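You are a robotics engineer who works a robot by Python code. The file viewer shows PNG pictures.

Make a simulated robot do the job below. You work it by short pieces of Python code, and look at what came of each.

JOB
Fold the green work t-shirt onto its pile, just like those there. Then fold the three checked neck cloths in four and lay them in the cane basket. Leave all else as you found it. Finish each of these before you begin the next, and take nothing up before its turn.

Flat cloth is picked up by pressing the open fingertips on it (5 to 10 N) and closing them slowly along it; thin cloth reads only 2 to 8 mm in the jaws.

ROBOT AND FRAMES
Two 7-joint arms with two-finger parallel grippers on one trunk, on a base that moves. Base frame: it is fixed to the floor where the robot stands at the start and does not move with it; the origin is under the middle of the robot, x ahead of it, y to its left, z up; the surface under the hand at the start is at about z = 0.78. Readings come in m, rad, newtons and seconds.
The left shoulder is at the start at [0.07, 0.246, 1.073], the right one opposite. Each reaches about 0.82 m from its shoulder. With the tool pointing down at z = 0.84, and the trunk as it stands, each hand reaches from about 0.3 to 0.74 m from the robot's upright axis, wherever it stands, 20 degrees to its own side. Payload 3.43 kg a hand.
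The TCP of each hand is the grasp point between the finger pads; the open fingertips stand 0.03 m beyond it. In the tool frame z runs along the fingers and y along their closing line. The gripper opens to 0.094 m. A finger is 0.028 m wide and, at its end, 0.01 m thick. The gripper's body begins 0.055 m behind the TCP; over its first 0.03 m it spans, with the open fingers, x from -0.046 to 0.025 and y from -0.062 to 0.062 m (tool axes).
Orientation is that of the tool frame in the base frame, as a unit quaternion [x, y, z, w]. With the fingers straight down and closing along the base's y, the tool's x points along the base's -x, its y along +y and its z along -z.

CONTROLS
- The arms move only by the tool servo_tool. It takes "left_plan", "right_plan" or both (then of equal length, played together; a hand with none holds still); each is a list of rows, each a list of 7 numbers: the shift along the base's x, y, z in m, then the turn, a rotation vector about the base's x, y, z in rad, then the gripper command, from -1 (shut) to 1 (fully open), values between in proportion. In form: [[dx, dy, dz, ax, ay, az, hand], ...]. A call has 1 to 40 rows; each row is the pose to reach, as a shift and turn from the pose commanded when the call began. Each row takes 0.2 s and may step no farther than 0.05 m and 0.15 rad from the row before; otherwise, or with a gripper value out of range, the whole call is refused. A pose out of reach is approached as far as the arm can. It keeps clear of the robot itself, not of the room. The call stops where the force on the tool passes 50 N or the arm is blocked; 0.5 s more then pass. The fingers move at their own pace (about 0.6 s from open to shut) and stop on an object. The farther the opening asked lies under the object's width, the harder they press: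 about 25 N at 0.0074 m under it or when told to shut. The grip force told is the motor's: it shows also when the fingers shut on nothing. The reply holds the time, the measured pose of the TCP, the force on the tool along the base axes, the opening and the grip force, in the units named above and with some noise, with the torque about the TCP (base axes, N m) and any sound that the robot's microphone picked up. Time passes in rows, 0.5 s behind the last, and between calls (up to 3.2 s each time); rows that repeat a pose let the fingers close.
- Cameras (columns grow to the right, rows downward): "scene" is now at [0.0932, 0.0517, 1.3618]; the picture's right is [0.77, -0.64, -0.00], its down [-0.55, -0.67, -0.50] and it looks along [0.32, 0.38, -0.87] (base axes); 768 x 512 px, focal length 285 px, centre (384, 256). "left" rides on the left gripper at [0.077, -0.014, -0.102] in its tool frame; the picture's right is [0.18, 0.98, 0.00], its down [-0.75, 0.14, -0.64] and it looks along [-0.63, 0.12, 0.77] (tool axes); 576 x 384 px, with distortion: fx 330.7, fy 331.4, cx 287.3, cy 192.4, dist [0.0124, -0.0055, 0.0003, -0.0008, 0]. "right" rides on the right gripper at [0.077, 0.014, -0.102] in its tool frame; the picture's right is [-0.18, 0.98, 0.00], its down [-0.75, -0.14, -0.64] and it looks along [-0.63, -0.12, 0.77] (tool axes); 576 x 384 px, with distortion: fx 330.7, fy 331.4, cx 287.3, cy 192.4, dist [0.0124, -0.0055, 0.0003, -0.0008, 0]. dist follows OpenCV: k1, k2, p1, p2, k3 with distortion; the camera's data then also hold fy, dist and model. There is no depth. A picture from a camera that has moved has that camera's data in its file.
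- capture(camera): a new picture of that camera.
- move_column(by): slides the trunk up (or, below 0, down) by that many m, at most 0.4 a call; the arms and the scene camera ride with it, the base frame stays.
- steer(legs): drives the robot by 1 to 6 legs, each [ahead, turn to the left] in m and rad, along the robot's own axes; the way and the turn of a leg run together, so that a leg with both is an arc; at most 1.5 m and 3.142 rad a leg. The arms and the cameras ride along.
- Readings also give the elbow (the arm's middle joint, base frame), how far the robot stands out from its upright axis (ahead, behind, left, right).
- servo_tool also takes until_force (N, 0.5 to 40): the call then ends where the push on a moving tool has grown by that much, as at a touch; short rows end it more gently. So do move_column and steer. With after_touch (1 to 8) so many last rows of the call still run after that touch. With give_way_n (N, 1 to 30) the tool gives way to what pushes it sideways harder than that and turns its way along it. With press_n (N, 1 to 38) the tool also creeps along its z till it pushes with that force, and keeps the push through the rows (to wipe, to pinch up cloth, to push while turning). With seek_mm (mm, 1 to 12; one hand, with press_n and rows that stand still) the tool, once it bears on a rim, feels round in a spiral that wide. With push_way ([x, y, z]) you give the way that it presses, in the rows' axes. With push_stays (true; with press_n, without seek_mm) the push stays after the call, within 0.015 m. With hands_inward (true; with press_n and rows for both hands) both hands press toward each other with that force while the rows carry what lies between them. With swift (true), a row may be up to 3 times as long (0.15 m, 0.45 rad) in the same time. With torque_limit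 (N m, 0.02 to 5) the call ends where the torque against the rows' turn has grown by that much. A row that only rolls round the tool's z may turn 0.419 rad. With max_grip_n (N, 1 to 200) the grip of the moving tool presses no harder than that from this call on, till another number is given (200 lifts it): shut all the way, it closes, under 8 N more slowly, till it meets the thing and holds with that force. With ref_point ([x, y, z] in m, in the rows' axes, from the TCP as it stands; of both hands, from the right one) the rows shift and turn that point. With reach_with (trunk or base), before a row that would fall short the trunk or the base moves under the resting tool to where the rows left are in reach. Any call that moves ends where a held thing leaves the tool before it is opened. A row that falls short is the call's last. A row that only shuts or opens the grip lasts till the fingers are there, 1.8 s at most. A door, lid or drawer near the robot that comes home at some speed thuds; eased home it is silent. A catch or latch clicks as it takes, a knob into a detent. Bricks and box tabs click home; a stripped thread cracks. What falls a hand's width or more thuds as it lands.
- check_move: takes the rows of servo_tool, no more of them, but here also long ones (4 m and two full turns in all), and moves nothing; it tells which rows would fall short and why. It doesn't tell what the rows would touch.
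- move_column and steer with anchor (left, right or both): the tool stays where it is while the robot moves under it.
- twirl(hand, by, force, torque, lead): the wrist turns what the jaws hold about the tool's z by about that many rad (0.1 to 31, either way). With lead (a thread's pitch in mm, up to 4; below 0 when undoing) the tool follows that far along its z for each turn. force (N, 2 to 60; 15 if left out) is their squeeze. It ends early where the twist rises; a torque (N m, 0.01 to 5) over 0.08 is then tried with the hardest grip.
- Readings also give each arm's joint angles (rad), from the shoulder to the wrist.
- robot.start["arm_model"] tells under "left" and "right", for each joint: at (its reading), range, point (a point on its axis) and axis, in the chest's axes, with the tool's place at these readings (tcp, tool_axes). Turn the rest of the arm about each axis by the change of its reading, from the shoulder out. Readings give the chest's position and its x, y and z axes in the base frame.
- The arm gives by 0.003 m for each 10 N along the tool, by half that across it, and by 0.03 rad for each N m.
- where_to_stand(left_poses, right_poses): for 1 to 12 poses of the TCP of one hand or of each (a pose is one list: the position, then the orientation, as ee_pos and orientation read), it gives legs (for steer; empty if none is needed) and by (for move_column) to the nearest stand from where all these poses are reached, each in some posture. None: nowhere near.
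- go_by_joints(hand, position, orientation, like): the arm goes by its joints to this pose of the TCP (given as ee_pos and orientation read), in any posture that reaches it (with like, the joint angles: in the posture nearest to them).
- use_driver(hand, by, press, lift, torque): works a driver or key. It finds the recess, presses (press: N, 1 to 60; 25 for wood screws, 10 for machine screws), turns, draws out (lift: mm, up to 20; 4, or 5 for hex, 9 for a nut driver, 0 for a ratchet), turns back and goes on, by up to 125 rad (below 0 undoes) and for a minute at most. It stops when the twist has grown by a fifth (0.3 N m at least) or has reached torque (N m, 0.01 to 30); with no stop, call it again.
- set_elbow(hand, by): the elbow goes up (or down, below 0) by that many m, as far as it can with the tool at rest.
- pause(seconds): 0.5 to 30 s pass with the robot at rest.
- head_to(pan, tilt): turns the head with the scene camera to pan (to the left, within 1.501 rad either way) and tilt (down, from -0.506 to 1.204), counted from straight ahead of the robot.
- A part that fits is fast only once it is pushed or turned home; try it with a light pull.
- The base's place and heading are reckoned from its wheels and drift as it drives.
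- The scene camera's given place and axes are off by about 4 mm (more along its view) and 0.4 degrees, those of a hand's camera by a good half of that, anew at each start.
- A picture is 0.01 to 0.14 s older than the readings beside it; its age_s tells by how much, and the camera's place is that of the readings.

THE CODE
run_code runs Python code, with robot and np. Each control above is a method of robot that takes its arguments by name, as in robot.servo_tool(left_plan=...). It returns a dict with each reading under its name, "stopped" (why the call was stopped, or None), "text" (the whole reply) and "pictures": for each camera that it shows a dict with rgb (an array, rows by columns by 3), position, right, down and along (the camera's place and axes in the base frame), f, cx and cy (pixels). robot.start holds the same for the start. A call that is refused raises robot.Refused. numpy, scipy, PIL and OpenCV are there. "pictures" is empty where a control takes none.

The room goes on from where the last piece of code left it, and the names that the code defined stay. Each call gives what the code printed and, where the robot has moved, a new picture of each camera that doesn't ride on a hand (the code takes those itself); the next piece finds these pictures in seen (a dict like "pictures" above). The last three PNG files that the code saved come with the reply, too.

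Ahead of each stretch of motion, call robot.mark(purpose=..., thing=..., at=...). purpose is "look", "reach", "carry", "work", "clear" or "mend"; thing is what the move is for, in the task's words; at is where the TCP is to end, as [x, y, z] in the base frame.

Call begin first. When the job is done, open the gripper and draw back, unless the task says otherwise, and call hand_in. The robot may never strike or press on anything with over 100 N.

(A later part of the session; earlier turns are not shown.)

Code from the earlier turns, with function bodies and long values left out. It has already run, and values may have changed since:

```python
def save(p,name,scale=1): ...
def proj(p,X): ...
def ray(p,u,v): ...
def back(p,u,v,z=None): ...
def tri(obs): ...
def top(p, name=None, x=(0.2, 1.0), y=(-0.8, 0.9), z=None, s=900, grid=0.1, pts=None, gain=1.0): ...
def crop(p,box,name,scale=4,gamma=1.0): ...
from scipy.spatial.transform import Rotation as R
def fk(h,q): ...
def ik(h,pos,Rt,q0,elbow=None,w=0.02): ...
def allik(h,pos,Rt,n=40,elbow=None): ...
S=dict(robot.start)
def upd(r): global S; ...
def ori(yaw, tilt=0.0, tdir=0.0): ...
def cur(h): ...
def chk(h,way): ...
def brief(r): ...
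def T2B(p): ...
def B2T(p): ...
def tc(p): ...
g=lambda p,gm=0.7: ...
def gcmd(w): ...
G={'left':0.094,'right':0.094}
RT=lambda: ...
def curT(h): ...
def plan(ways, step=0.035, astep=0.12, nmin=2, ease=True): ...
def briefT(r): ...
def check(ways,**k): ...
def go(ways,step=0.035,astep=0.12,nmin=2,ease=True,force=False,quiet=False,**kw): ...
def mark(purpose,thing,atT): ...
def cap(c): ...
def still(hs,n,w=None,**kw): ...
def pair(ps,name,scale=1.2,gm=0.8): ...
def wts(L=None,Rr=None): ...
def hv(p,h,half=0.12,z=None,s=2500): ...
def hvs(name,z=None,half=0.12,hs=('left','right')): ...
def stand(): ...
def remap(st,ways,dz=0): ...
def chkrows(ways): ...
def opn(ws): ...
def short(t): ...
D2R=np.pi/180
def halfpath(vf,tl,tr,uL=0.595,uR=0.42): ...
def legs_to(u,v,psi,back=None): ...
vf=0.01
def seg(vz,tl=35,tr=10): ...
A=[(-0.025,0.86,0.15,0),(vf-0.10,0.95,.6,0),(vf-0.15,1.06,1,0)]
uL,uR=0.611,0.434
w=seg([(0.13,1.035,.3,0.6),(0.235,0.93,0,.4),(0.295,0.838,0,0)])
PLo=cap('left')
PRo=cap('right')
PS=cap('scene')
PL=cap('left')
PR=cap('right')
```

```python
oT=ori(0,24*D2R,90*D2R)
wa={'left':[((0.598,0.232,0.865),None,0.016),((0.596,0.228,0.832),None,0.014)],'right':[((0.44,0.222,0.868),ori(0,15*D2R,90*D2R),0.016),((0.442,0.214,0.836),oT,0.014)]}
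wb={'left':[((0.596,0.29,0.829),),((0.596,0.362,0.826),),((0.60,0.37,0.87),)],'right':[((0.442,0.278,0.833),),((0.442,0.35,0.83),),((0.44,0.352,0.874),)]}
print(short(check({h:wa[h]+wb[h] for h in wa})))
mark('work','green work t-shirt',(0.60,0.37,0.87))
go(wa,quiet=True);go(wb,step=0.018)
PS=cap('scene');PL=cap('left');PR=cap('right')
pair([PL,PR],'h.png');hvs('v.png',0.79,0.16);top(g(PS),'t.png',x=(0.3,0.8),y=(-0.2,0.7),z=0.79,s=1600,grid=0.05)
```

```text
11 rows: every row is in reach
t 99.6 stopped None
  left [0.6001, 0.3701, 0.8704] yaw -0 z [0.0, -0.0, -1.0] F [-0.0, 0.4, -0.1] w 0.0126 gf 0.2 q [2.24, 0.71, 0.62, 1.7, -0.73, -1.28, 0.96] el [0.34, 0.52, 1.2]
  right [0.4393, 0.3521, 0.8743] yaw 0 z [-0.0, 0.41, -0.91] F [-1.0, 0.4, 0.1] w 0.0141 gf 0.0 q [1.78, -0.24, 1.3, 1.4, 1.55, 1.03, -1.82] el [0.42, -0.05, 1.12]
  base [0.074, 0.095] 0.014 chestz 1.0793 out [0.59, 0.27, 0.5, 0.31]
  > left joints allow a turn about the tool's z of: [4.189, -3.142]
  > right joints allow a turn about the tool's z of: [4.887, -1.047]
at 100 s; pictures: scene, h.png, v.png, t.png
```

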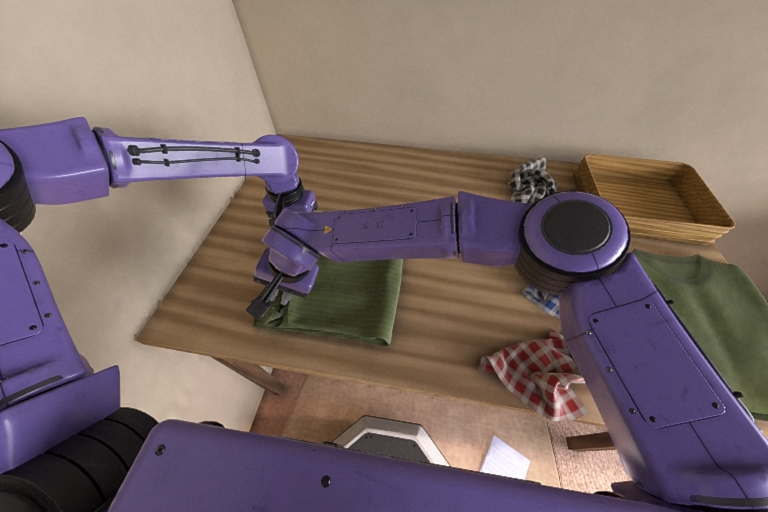

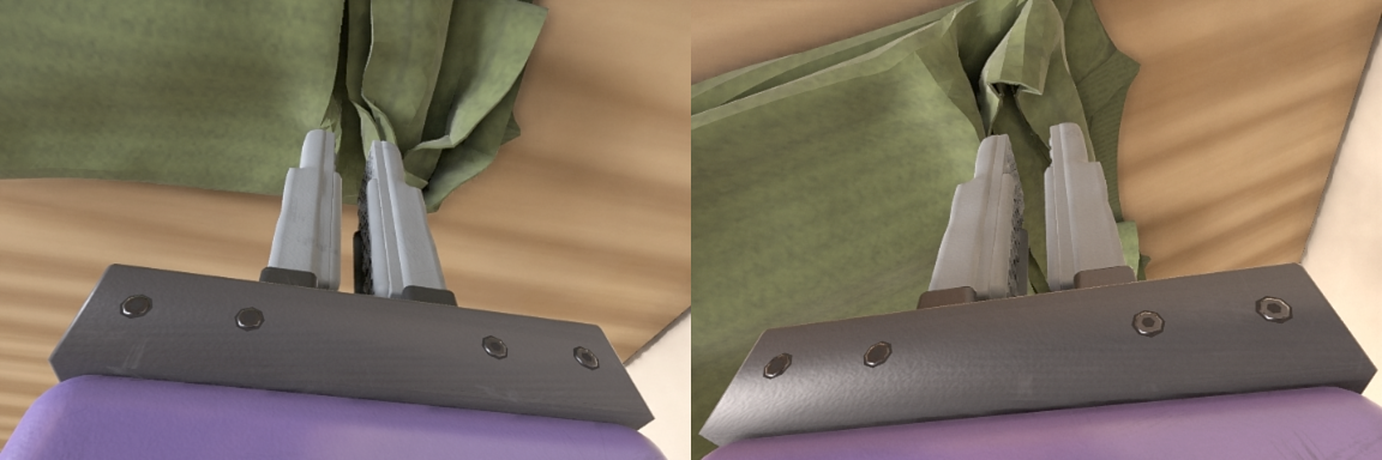

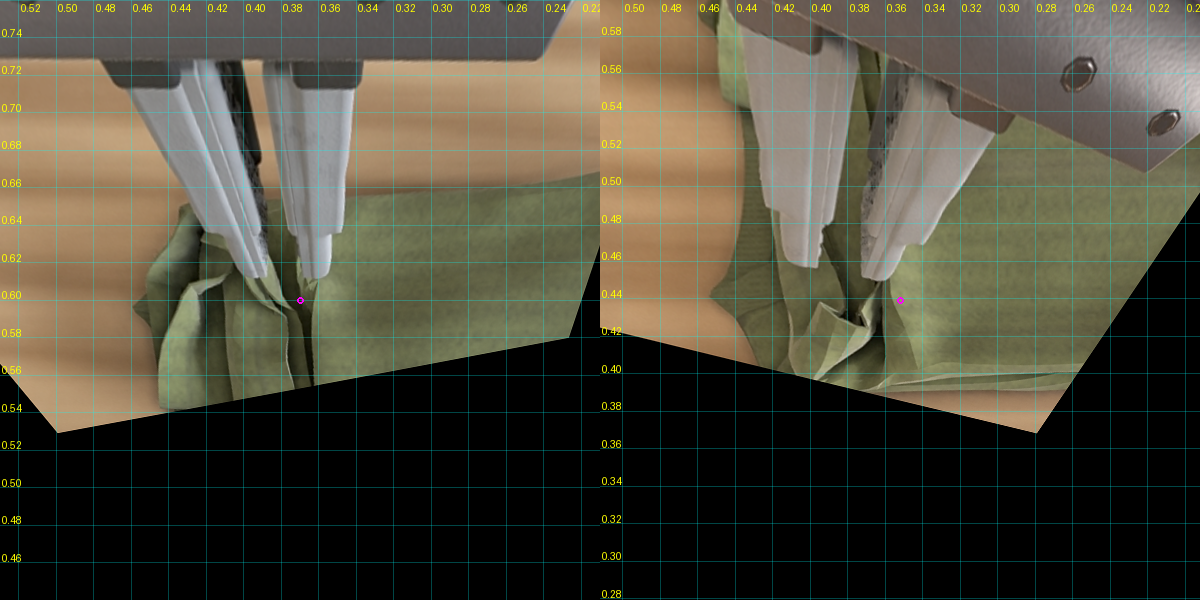

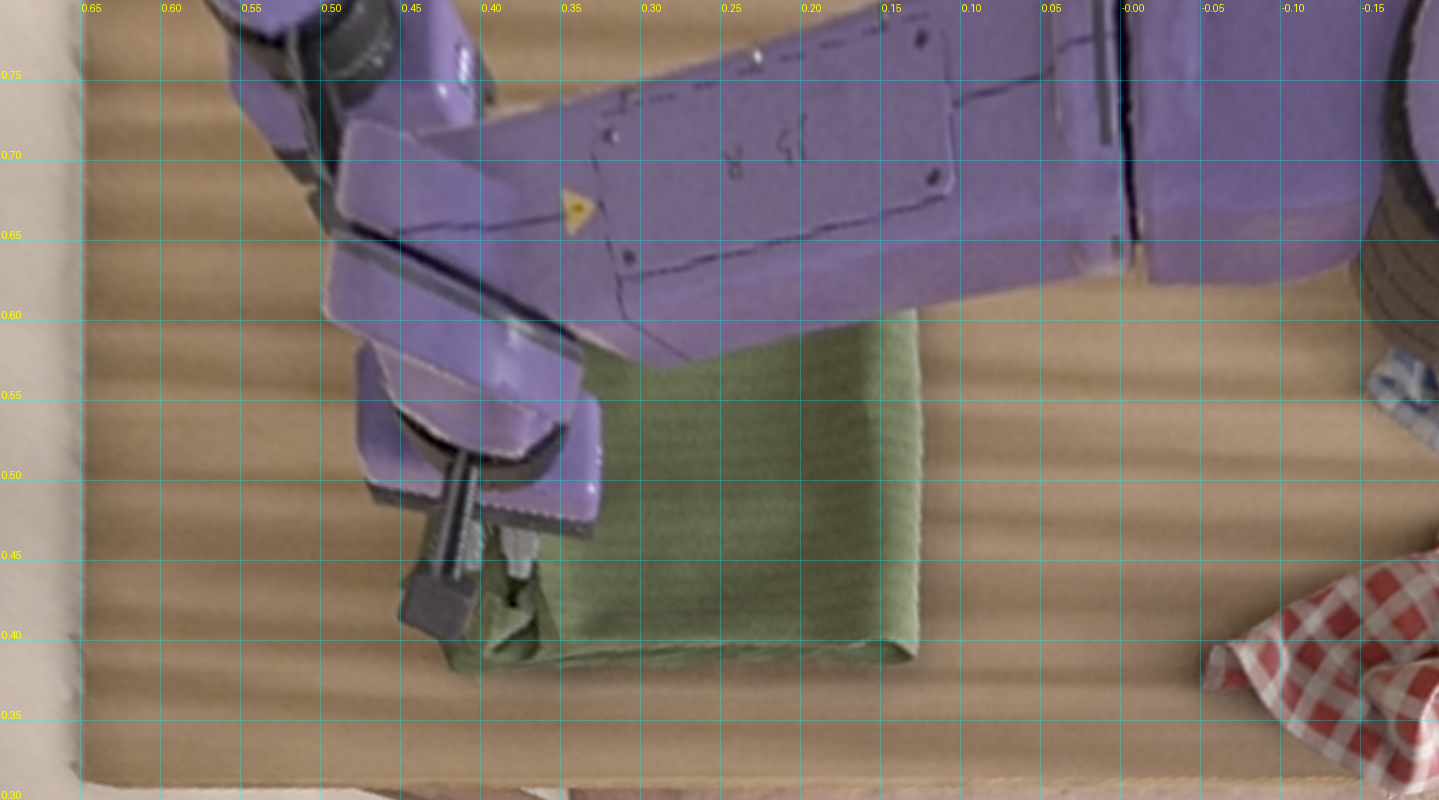

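```python
crop(PL,(200,0,500,200),'a.png',4.5,0.75);crop(PR,(130,0,430,250),'b.png',4.5,0.75)
```

```text
at 100 s; pictures: a.png, b.png
```

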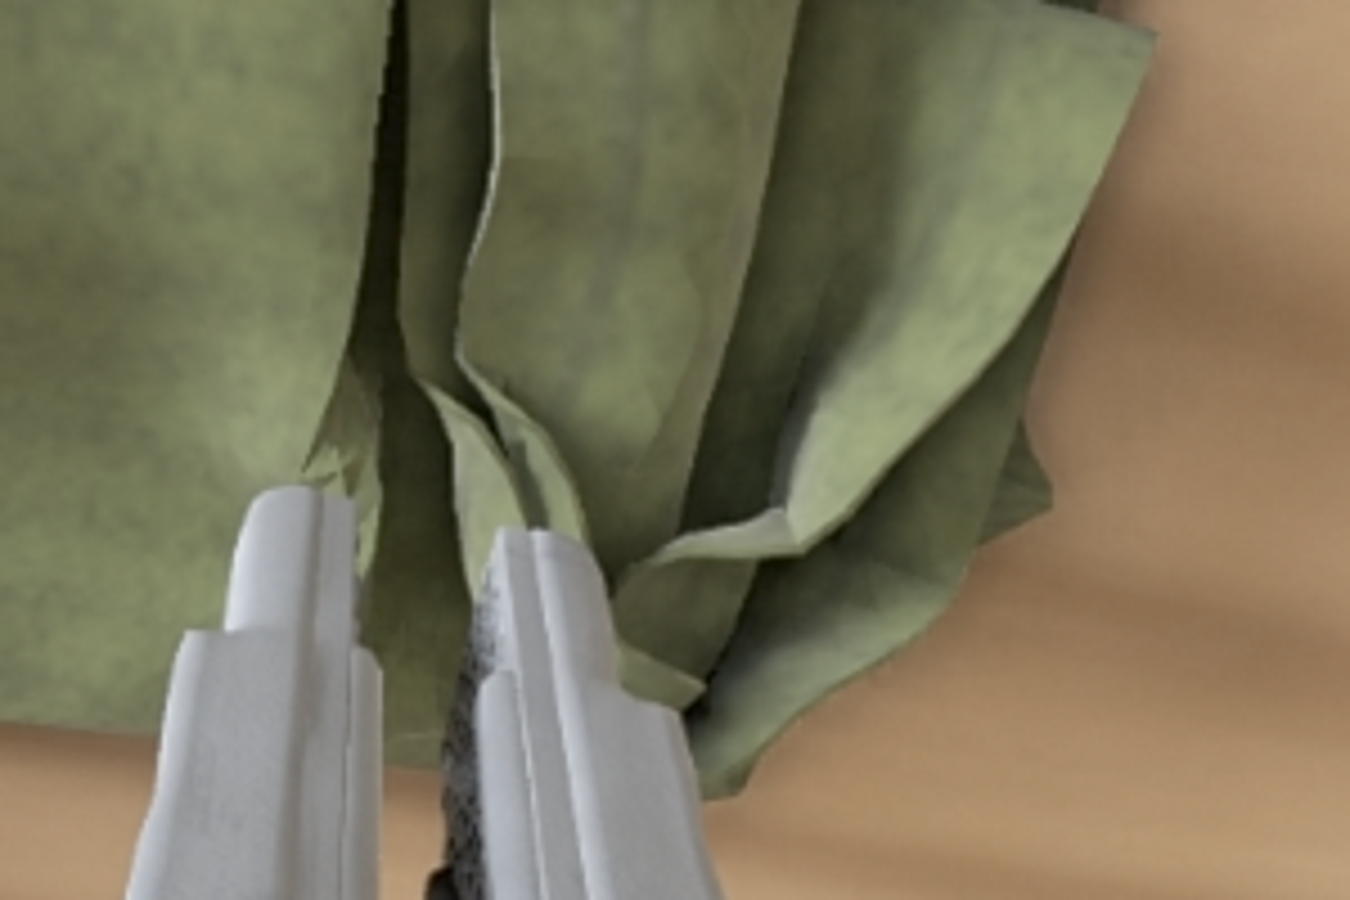

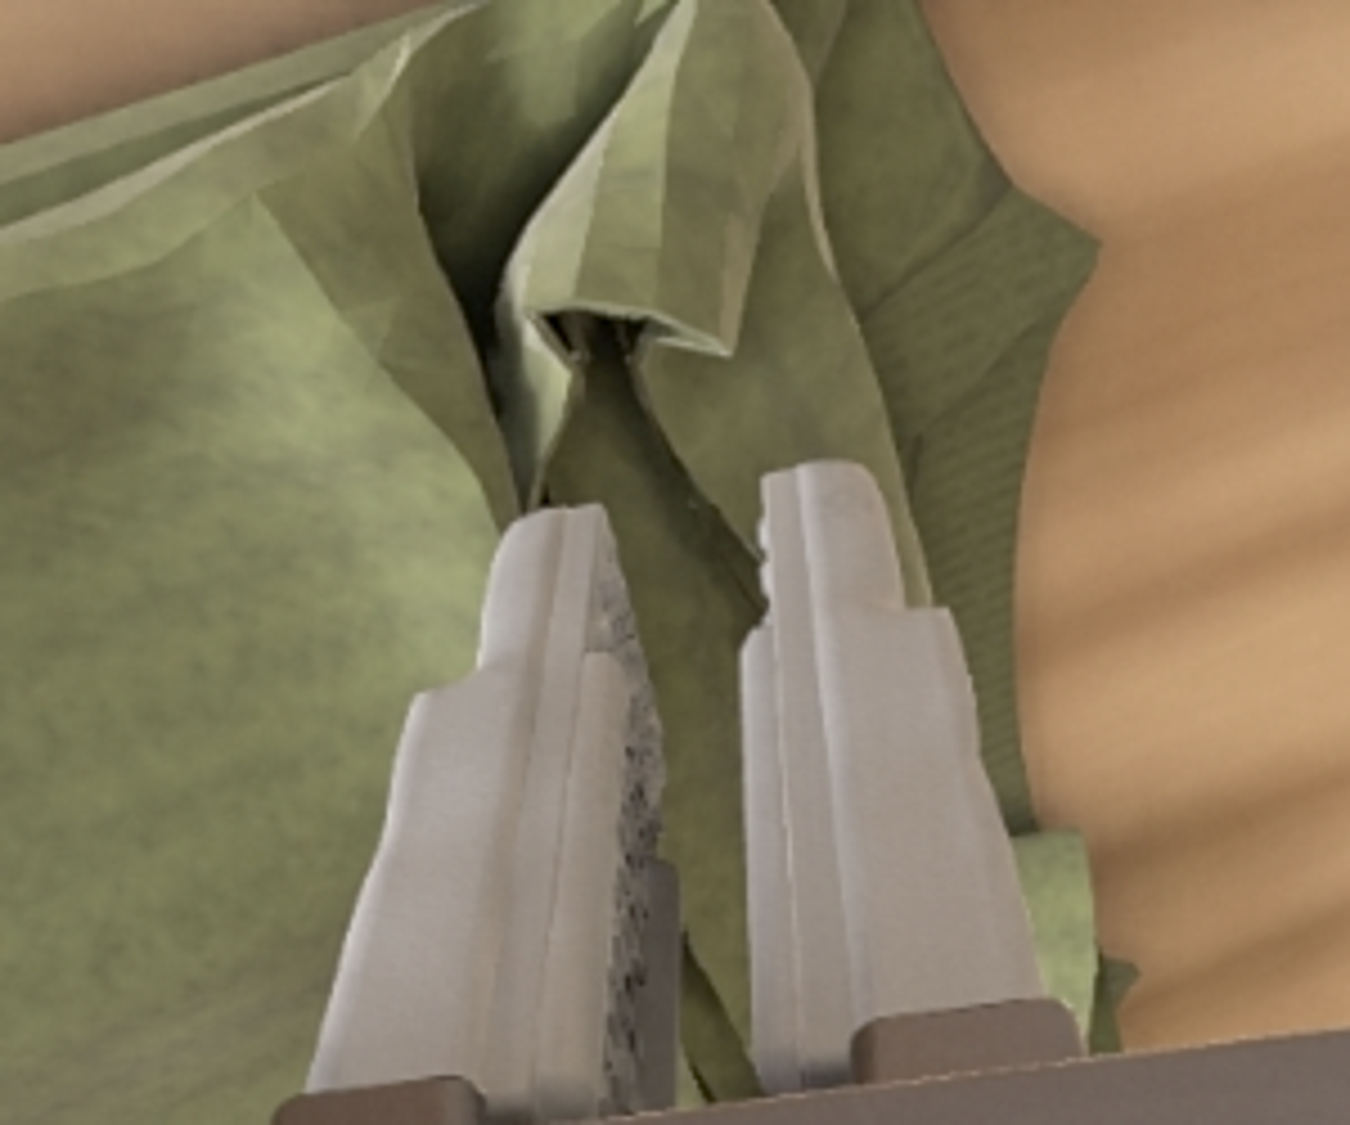

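```python
mark('mend','green work t-shirt',(0.47,0.19,0.87))
go({'left':[((0.60,0.365,0.90),),((0.62,0.30,0.92),None,0.04)],'right':[((0.44,0.345,0.90),),((0.43,0.2,0.89),ori(0),0.03)]})
PS=cap('scene');PL=cap('left');PR=cap('right')
pair([PL,PR],'h.png');top(g(PS),'t.png',x=(0.33,0.75),y=(0.05,0.55),z=0.795,s=2400,grid=0.05)
```

```text
t 102.0 stopped None
  left [0.6203, 0.2996, 0.9199] yaw -0 z [-0.0, -0.0, -1.0] F [0.6, -0.0, -0.1] w 0.0389 gf 0.1 q [2.25, 0.52, 0.71, 1.58, -0.55, -1.38, 1.05] el [0.36, 0.47, 1.22]
  right [0.4306, 0.2001, 0.8903] yaw -0 z [-0.0, 0.0, -1.0] F [0.0, 0.7, -0.2] w 0.03 gf 0.0 q [2.04, -0.02, 1.21, 1.74, 1.62, 1.38, -1.94] el [0.41, -0.11, 1.2]
  base [0.074, 0.095] 0.014 chestz 1.08 out [0.61, 0.27, 0.46, 0.31]
  > left joints allow a turn about the tool's z of: [4.887, -2.793]
  > right joints allow a turn about the tool's z of: [5.061, -1.047]
at 102 s; pictures: scene, h.png, t.png
```

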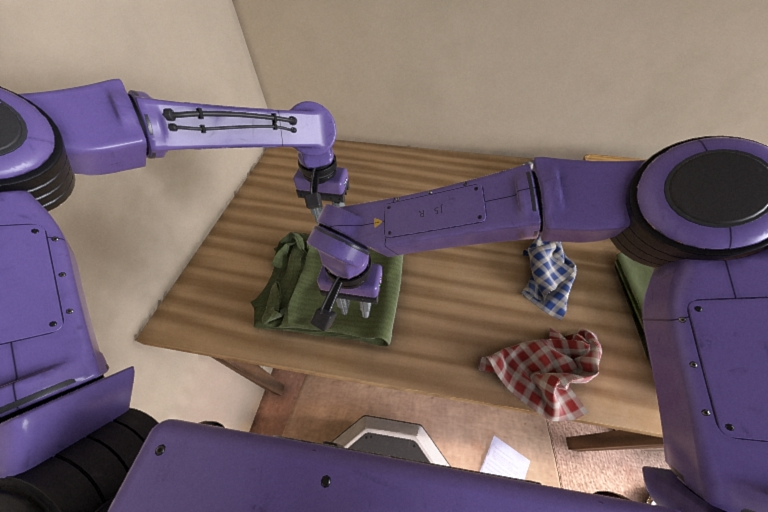

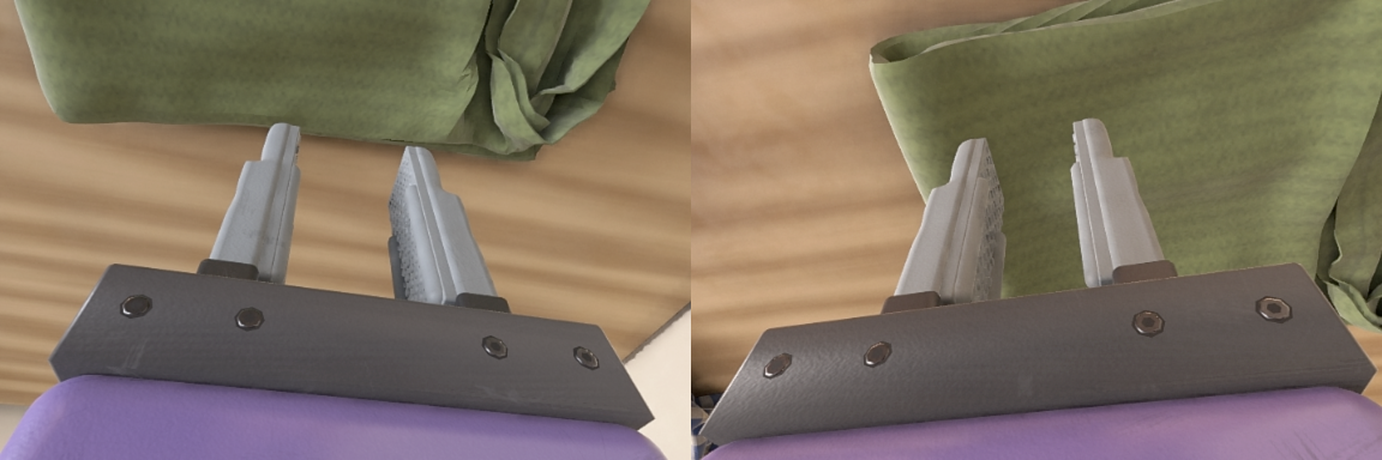

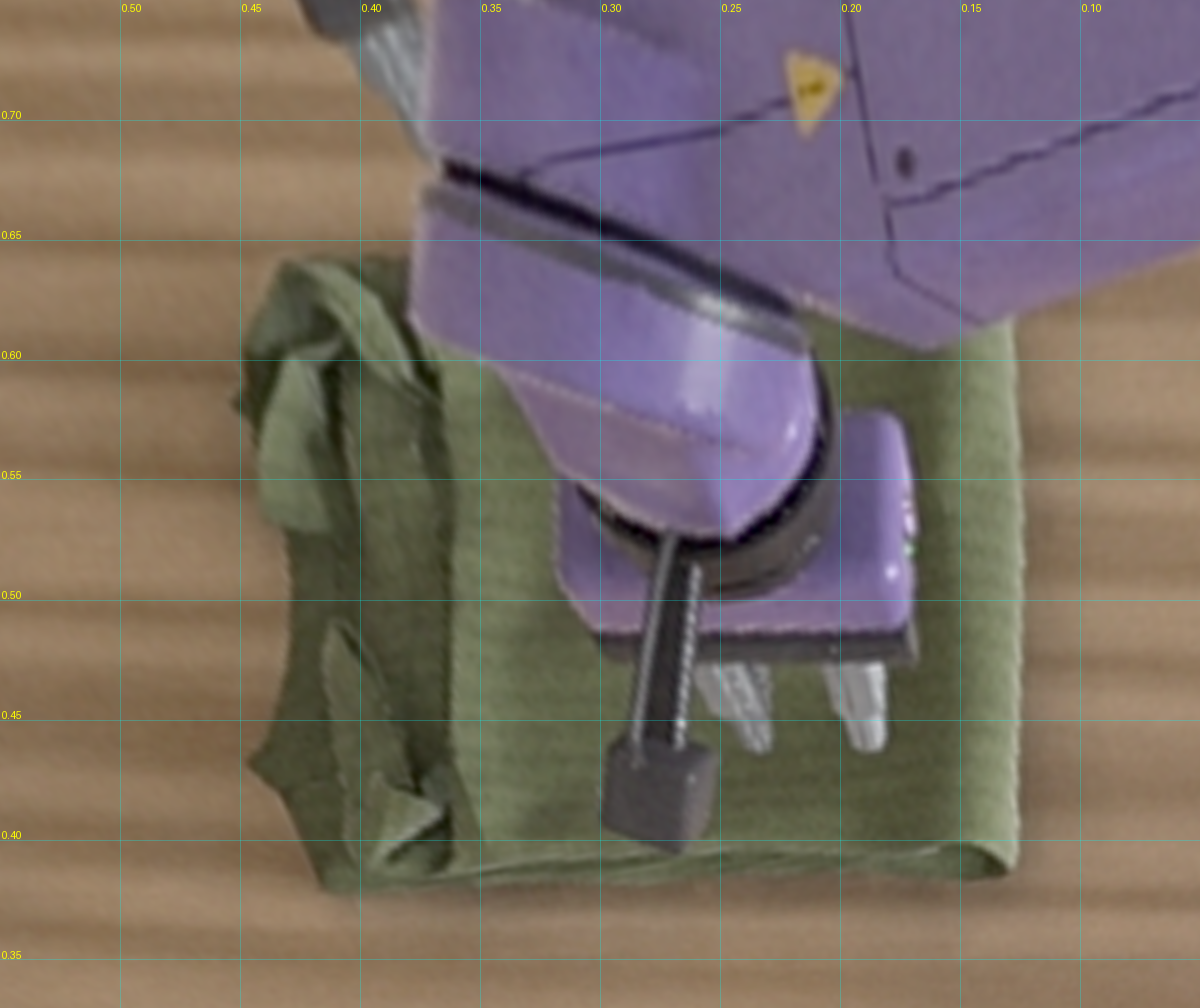

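```python
oPin=ori(-90*D2R,25*D2R,90*D2R);oC=ori(-90*D2R)
wa={'left':[((0.59,0.31,0.89),ori(-60*D2R),0.08),((0.565,0.312,0.86),oC,0.09),((0.565,0.312,0.828),)],'right':[((0.5,0.17,0.875),ori(-60*D2R,18*D2R,90*D2R),0.06),((0.54,0.165,0.85),oPin,0.07),((0.54,0.165,0.83),)]}
wb={'left':[((0.565,0.40,0.825),),((0.565,0.50,0.823),),((0.565,0.5,0.87),)],'right':[(None,)]*3}
print(short(check({h:wa[h]+wb[h] for h in wa})))
qL=np.array(S['left_joint angles']);s0=stand()
def toChest(p):
    s0=stand();return R.from_rotvec([0,0,-s0[2]]).apply(np.array(p)-[s0[0],s0[1],S['chest position'][2]+0.004])
def fromChest(p):
    s0=stand();return R.from_rotvec([0,0,s0[2]]).apply(p)+[s0[0],s0[1],S['chest position'][2]+0.004]
def predict(h,pts,q=None):
    q=np.array(S[h+'_joint angles']) if q is None else q
    for p,o in pts:
        q,e,ea,P=ik(h,toChest(p),(R.from_rotvec([0,0,-stand()[2]])*o).as_matrix(),q)
        print(np.round(p,2),q.round(2),round(e,3),'el',fromChest(P[3]).round(2))
    return q
predict('left',[((0.565,0.312,0.83),oC),((0.565,0.4,0.825),oC),((0.565,0.5,0.825),oC)]);
```

```text
24 rows: every row is in reach
[0.56 0.31 0.83] [ 2.01  0.77  0.87  1.83 -0.97 -1.34 -0.31] 0.0 el [0.35 0.53 1.16]
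[0.56 0.4  0.82] [ 2.03  0.98  0.82  1.81 -1.   -1.39 -0.49] 0.0 el [0.31 0.57 1.14]
[0.56 0.5  0.82] [ 2.05  1.17  0.8   1.7  -1.   -1.46 -0.73] 0.0 el [0.26 0.6  1.12]
at 102 s; pictures: scene
```

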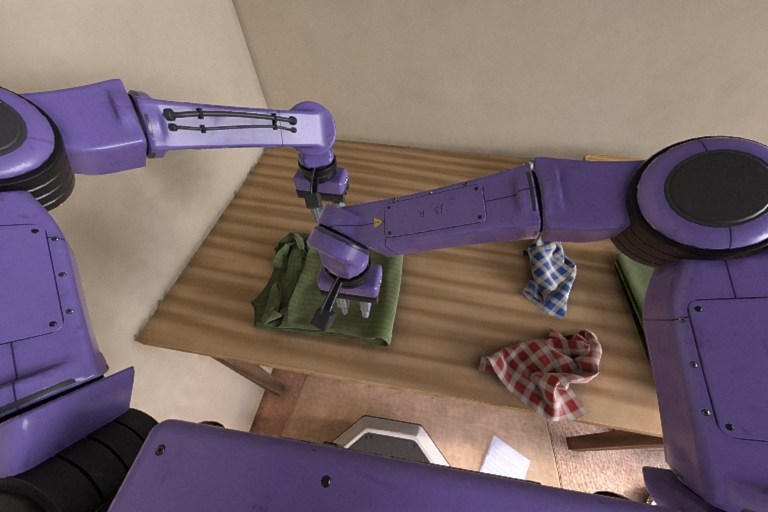

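```python
mark('mend','green work t-shirt',(0.565,0.312,0.828))
briefT(robot.set_elbow(hand='left',by=0.04))
predict('left',[((0.565,0.312,0.83),oC),((0.565,0.4,0.825),oC),((0.565,0.5,0.825),oC)]);
go(wa)
still(['right'],4,press_n=8,push_way=[0,0,-1],push_stays=True)
PS=cap('scene');PL=cap('left');PR=cap('right')
pair([PL,PR],'h.png')
predict('left',[((0.565,0.4,0.825),oC),((0.565,0.5,0.825),oC)]);
```

```text
t 103.2 stopped None
  left [0.6196, 0.2999, 0.9201] yaw -0 z [-0.0, -0.0, -1.0] F [0.5, 0.0, -0.4] w 0.0389 gf 0.1 q [2.4, 0.32, 0.44, 1.59, -0.3, -1.2, 0.81] el [0.35, 0.42, 1.26]
  right [0.4303, 0.2002, 0.8899] yaw -0 z [-0.0, -0.0, -1.0] F [0.0, 0.7, 0.1] w 0.03 gf 0.1 q [2.04, -0.02, 1.21, 1.74, 1.62, 1.38, -1.94] el [0.41, -0.11, 1.19]
  base [0.074, 0.095] 0.014 chestz 1.0791 out [0.61, 0.27, 0.4, 0.31]
[0.56 0.31 0.83] [ 2.19  0.62  0.63  1.83 -0.84 -1.13 -0.44] 0.0 el [0.35 0.5  1.2 ]
[0.56 0.4  0.82] [ 2.23  0.83  0.54  1.81 -0.89 -1.18 -0.61] 0.0 el [0.32 0.55 1.18]
[0.56 0.5  0.82] [ 2.28  1.03  0.47  1.7  -0.9  -1.28 -0.83] 0.0 el [0.28 0.59 1.16]
t 107.5 stopped None
  left [0.5652, 0.3121, 0.8273] yaw -90 z [0.0, -0.0, -1.0] F [0.3, 0.2, 0.1] w 0.0895 gf 0.0 q [2.16, 0.65, 0.65, 1.83, -0.88, -1.15, -0.42] el [0.35, 0.5, 1.19]
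  right [0.5399, 0.1642, 0.83] yaw -90 z [0.0, 0.42, -0.91] F [-0.8, 1.1, 1.9] w 0.0699 gf 0.2 q [1.75, 0.32, 1.16, 1.68, 1.61, 0.92, -0.58] el [0.43, -0.21, 1.11]
  base [0.074, 0.095] 0.014 chestz 1.0787 out [0.55, 0.27, 0.49, 0.38]
  > left joints allow a turn about the tool's z of: [2.793, -4.538]
  > right joints allow a turn about the tool's z of: [3.665, -2.269]
t 108.5 stopped None
  left [0.5654, 0.3121, 0.8277] yaw -90 z [0.0, -0.0, -1.0] F [0.6, -0.1, -0.2] w 0.0895 gf 0.0 q [2.16, 0.65, 0.65, 1.83, -0.87, -1.15, -0.42] el [0.35, 0.5, 1.19]
  right [0.5401, 0.1642, 0.8261] yaw -90 z [0.0, 0.42, -0.91] F [-0.3, 0.8, 1.5] w 0.0703 gf 0.1 q [1.74, 0.32, 1.16, 1.68, 1.61, 0.92, -0.58] el [0.43, -0.21, 1.11]
  base [0.074, 0.095] 0.014 chestz 1.0787 out [0.55, 0.27, 0.49, 0.38]
  > right joints allow a turn about the tool's z of: [4.014, -2.269]
[0.56 0.4  0.82] [ 2.21  0.85  0.57  1.81 -0.91 -1.21 -0.59] 0.0 el [0.31 0.55 1.18]
[0.56 0.5  0.82] [ 2.26  1.05  0.51  1.7  -0.91 -1.31 -0.81] 0.0 el [0.27 0.59 1.16]
at 109 s; pictures: scene, h.png
```

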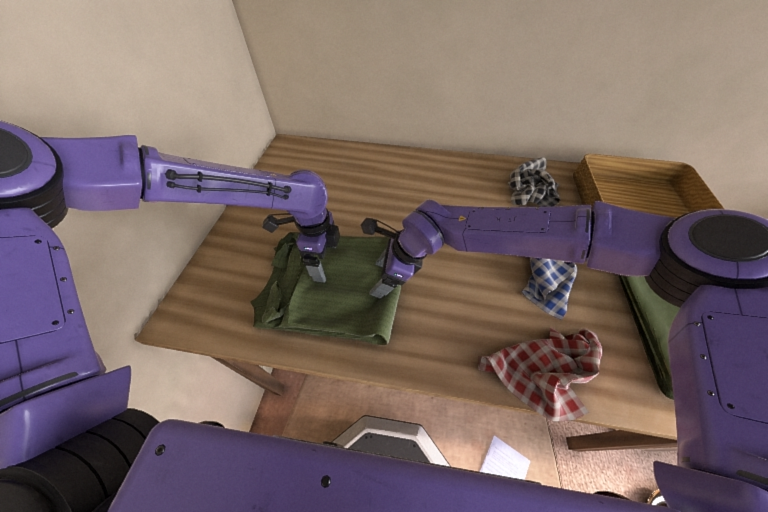

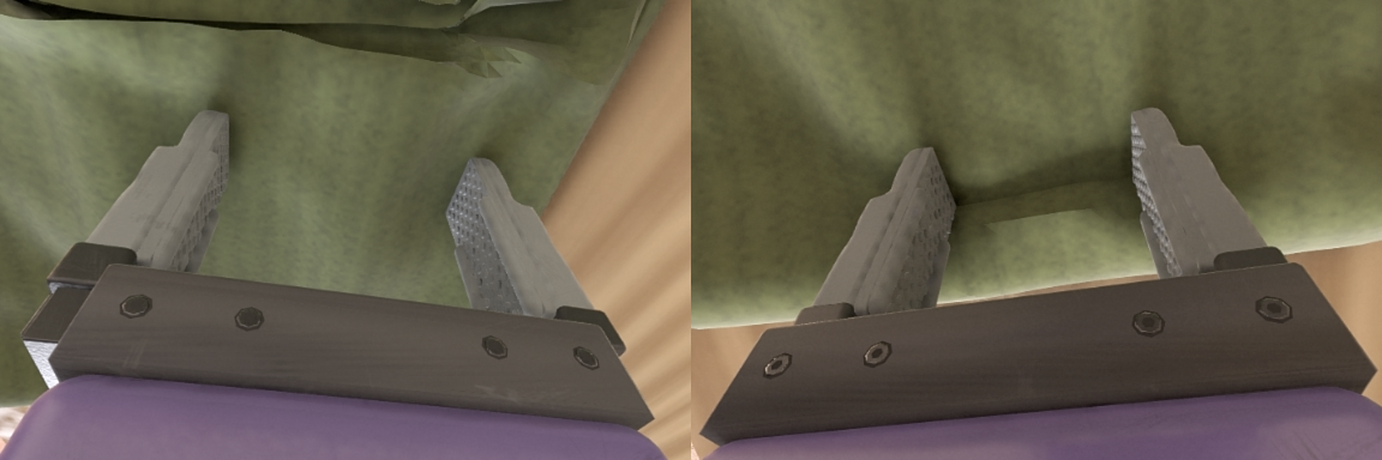

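```python
briefT(robot.set_elbow(hand='left',by=0.09))
if B2T(S['right_wrist_force'])[2]<6: still(['right'],5,press_n=8,push_way=[0,0,-1],push_stays=True)
predict('left',[((0.565,0.4,0.825),oC),((0.565,0.5,0.825),oC)]);
```

```text
t 110.6 stopped None
  left [0.5651, 0.3118, 0.8279] yaw -90 z [0.0, -0.0, -1.0] F [0.5, -0.1, -0.2] w 0.0895 gf 0.1 q [2.42, -0.02, 0.08, 1.83, 0.11, -0.68, -1.27] el [0.35, 0.34, 1.27]
  right [0.5403, 0.1641, 0.8198] yaw -90 z [0.0, 0.42, -0.91] F [-0.1, 1.1, 6.8] w 0.0696 gf 0.0 q [1.72, 0.31, 1.16, 1.67, 1.6, 0.9, -0.58] el [0.43, -0.21, 1.11]
  base [0.074, 0.095] 0.014 chestz 1.0801 out [0.55, 0.27, 0.31, 0.38]
[0.56 0.4  0.82] [ 2.42  0.15 -0.04  1.81  0.04 -0.7  -1.42] 0.0 el [0.35 0.39 1.27]
[0.56 0.5  0.82] [ 2.41  0.34 -0.17  1.7  -0.02 -0.77 -1.57] 0.0 el [0.34 0.45 1.26]
at 111 s; pictures: scene
```

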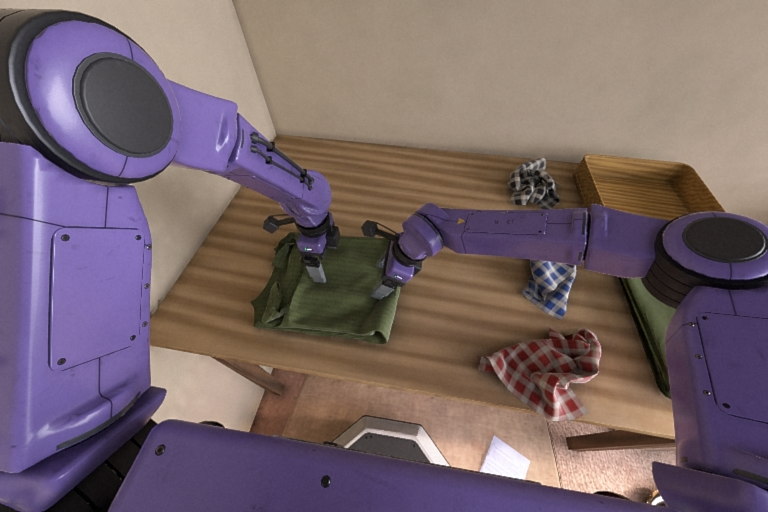

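```python
mark('mend','green work t-shirt',(0.565,0.5,0.825))
go({'left':[((0.565,0.40,0.825),)]},step=0.014)
PS=cap('scene');PL=cap('left')
pair([PL],'h.png',2);top(g(PS),'t.png',x=(0.33,0.75),y=(0.05,0.6),z=0.795,s=2200,grid=0.05)
```

```text
t 113.5 stopped None
  left [0.5649, 0.4004, 0.8253] yaw -90 z [0.0, -0.0, -1.0] F [-0.1, -1.5, 0.1] w 0.0895 gf 0.1 q [2.42, 0.16, -0.04, 1.82, 0.02, -0.69, -1.41] el [0.35, 0.39, 1.27]
  right [0.5405, 0.1642, 0.8198] yaw -90 z [0.0, 0.43, -0.91] F [-1.0, 0.8, 7.2] w 0.0696 gf 0.1 q [1.72, 0.31, 1.16, 1.66, 1.6, 0.9, -0.58] el [0.43, -0.21, 1.11]
  base [0.074, 0.095] 0.014 chestz 1.08 out [0.55, 0.27, 0.4, 0.38]
  > left joints allow a turn about the tool's z of: [2.443, -2.967]
at 114 s; pictures: scene, h.png, t.png
```

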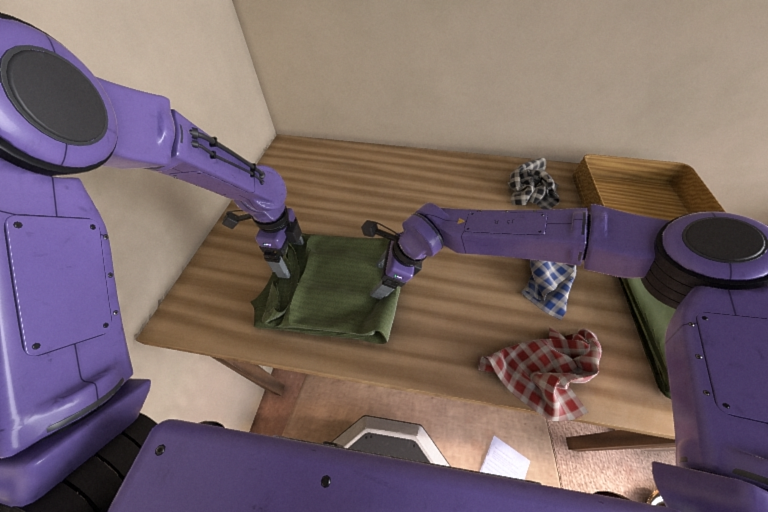

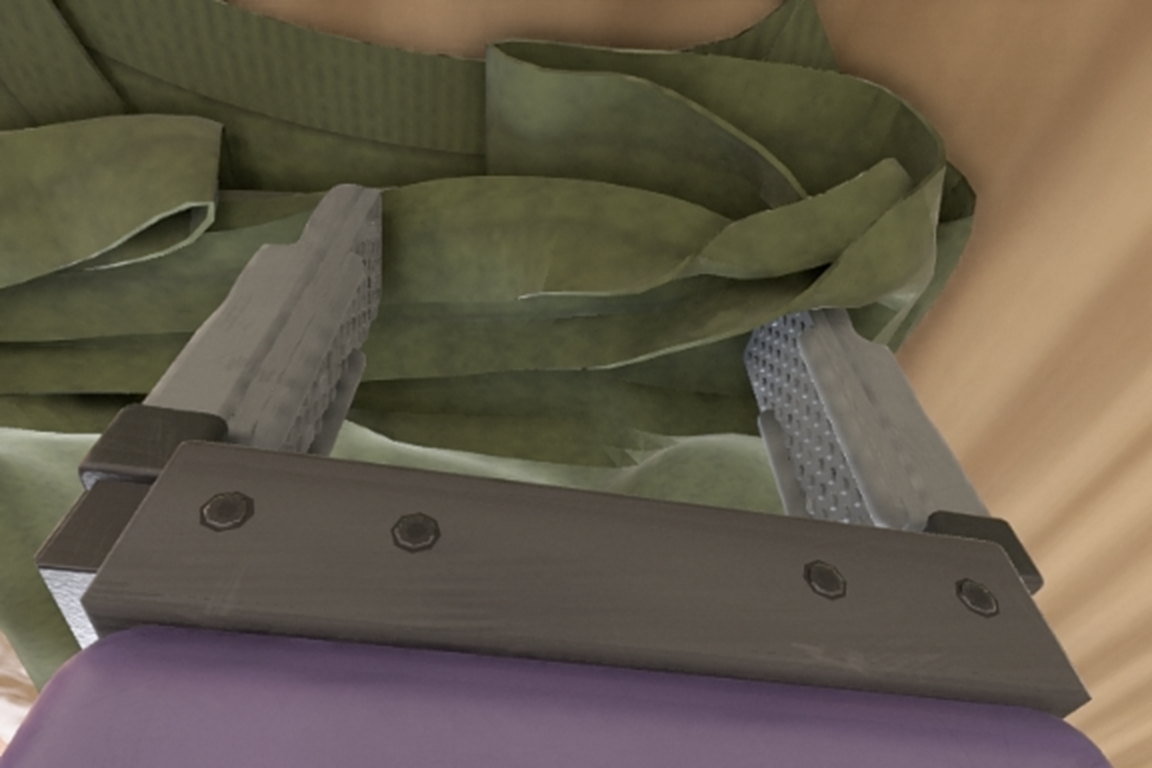

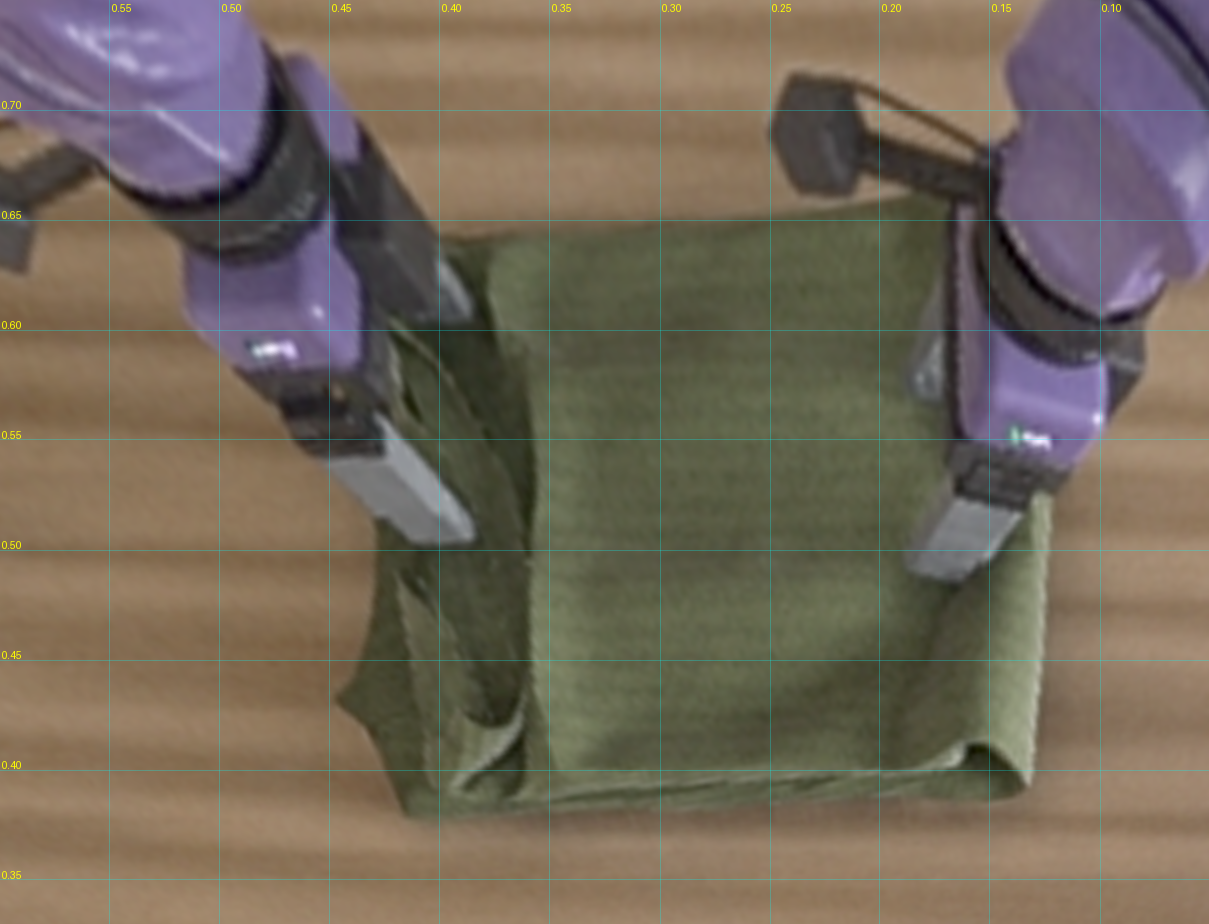

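```python
still(['left'],5,press_n=4)
def slide(h,d,n,**kw):
    d=T2B(np.array(d,float))
    r=robot.servo_tool(**{h+'_plan':[[float(x) for x in d*(i+1)/n]+[0,0,0,gcmd(G[h])] for i in range(n)]},**kw);return briefT(r)
slide('left',(0,0.04,0),5,press_n=4)
PS=cap('scene');PL=cap('left')
pair([PL],'h.png',2);top(g(PS),'t.png',x=(0.33,0.75),y=(0.05,0.6),z=0.795,s=2200,grid=0.05)
```

```text
t 114.9 stopped None
  left [0.5651, 0.4001, 0.8198] yaw -90 z [0.0, -0.0, -1.0] F [0.4, -0.4, 2.2] w 0.0895 gf 0.0 q [2.4, 0.16, -0.04, 1.81, 0.01, -0.68, -1.42] el [0.36, 0.39, 1.27]
  right [0.5404, 0.1642, 0.8198] yaw -90 z [0.0, 0.43, -0.91] F [-0.4, 1.0, 7.0] w 0.0696 gf 0.1 q [1.72, 0.31, 1.16, 1.66, 1.6, 0.9, -0.59] el [0.43, -0.21, 1.11]
  base [0.074, 0.095] 0.014 chestz 1.0801 out [0.56, 0.27, 0.4, 0.38]
  > left joints allow a turn about the tool's z of: [2.443, -2.967]
t 116.5 stopped None
  left [0.5652, 0.44, 0.8178] yaw -90 z [0.01, -0.0, -1.0] F [-0.3, -2.0, 1.6] w 0.0895 gf 0.1 q [2.4, 0.25, -0.09, 1.78, -0.02, -0.7, -1.48] el [0.35, 0.42, 1.26]
  right [0.5405, 0.1642, 0.8198] yaw -90 z [0.0, 0.42, -0.91] F [-0.6, 1.2, 7.5] w 0.0696 gf 0.1 q [1.72, 0.31, 1.16, 1.66, 1.6, 0.9, -0.59] el [0.43, -0.21, 1.1]
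  base [0.074, 0.095] 0.014 chestz 1.08 out [0.56, 0.27, 0.44, 0.38]
  > left joints allow a turn about the tool's z of: [2.269, -4.189]
at 117 s; pictures: scene, h.png, t.png
```

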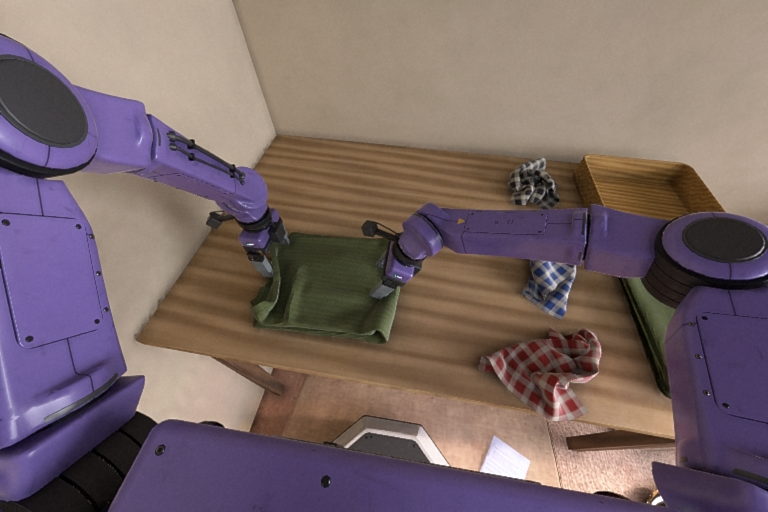

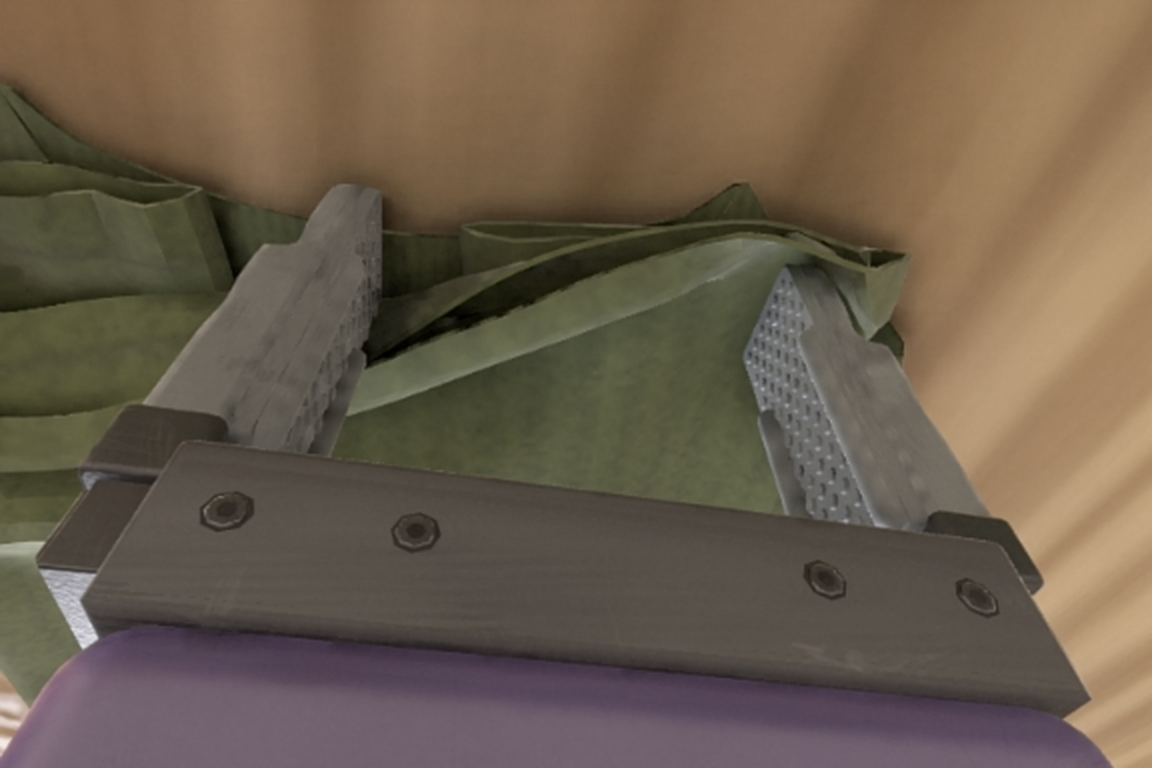

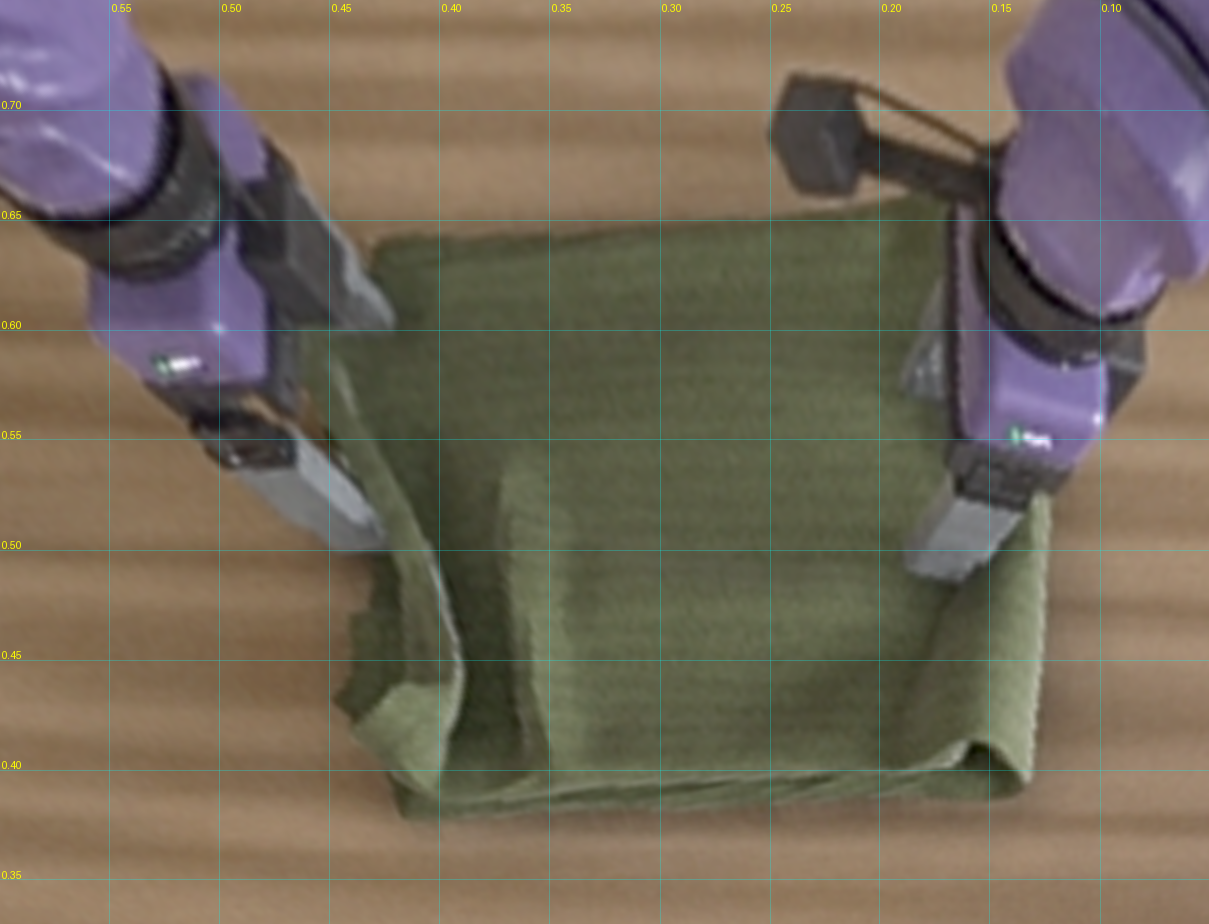

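```python
go({'left':[((0.565,0.475,0.817),),((0.565,0.505,0.818),),((0.55,0.50,0.865),),((0.47,0.40,0.875),None,0.06)]},step=0.02)
PS=cap('scene');PL=cap('left')
pair([PL],'h.png',2);top(g(PS),'t.png',x=(0.33,0.75),y=(0.05,0.6),z=0.795,s=2200,grid=0.05)
```

```text
t 123.4 stopped None
  left [0.4694, 0.4004, 0.8742] yaw -90 z [0.01, 0.0, -1.0] F [0.8, 0.2, -0.4] w 0.0596 gf 0.0 q [2.78, 0.15, -0.12, 2.22, -0.04, -0.62, -1.42] el [0.27, 0.39, 1.33]
  right [0.5405, 0.1643, 0.8198] yaw -90 z [0.0, 0.43, -0.91] F [-0.9, 0.1, 7.2] w 0.0696 gf 0.0 q [1.72, 0.31, 1.16, 1.67, 1.6, 0.9, -0.59] el [0.43, -0.21, 1.1]
  base [0.074, 0.095] 0.014 chestz 1.0795 out [0.52, 0.27, 0.4, 0.38]
  > left joints allow a turn about the tool's z of: [2.618, -2.269]
at 123 s; pictures: scene, h.png, t.png
```

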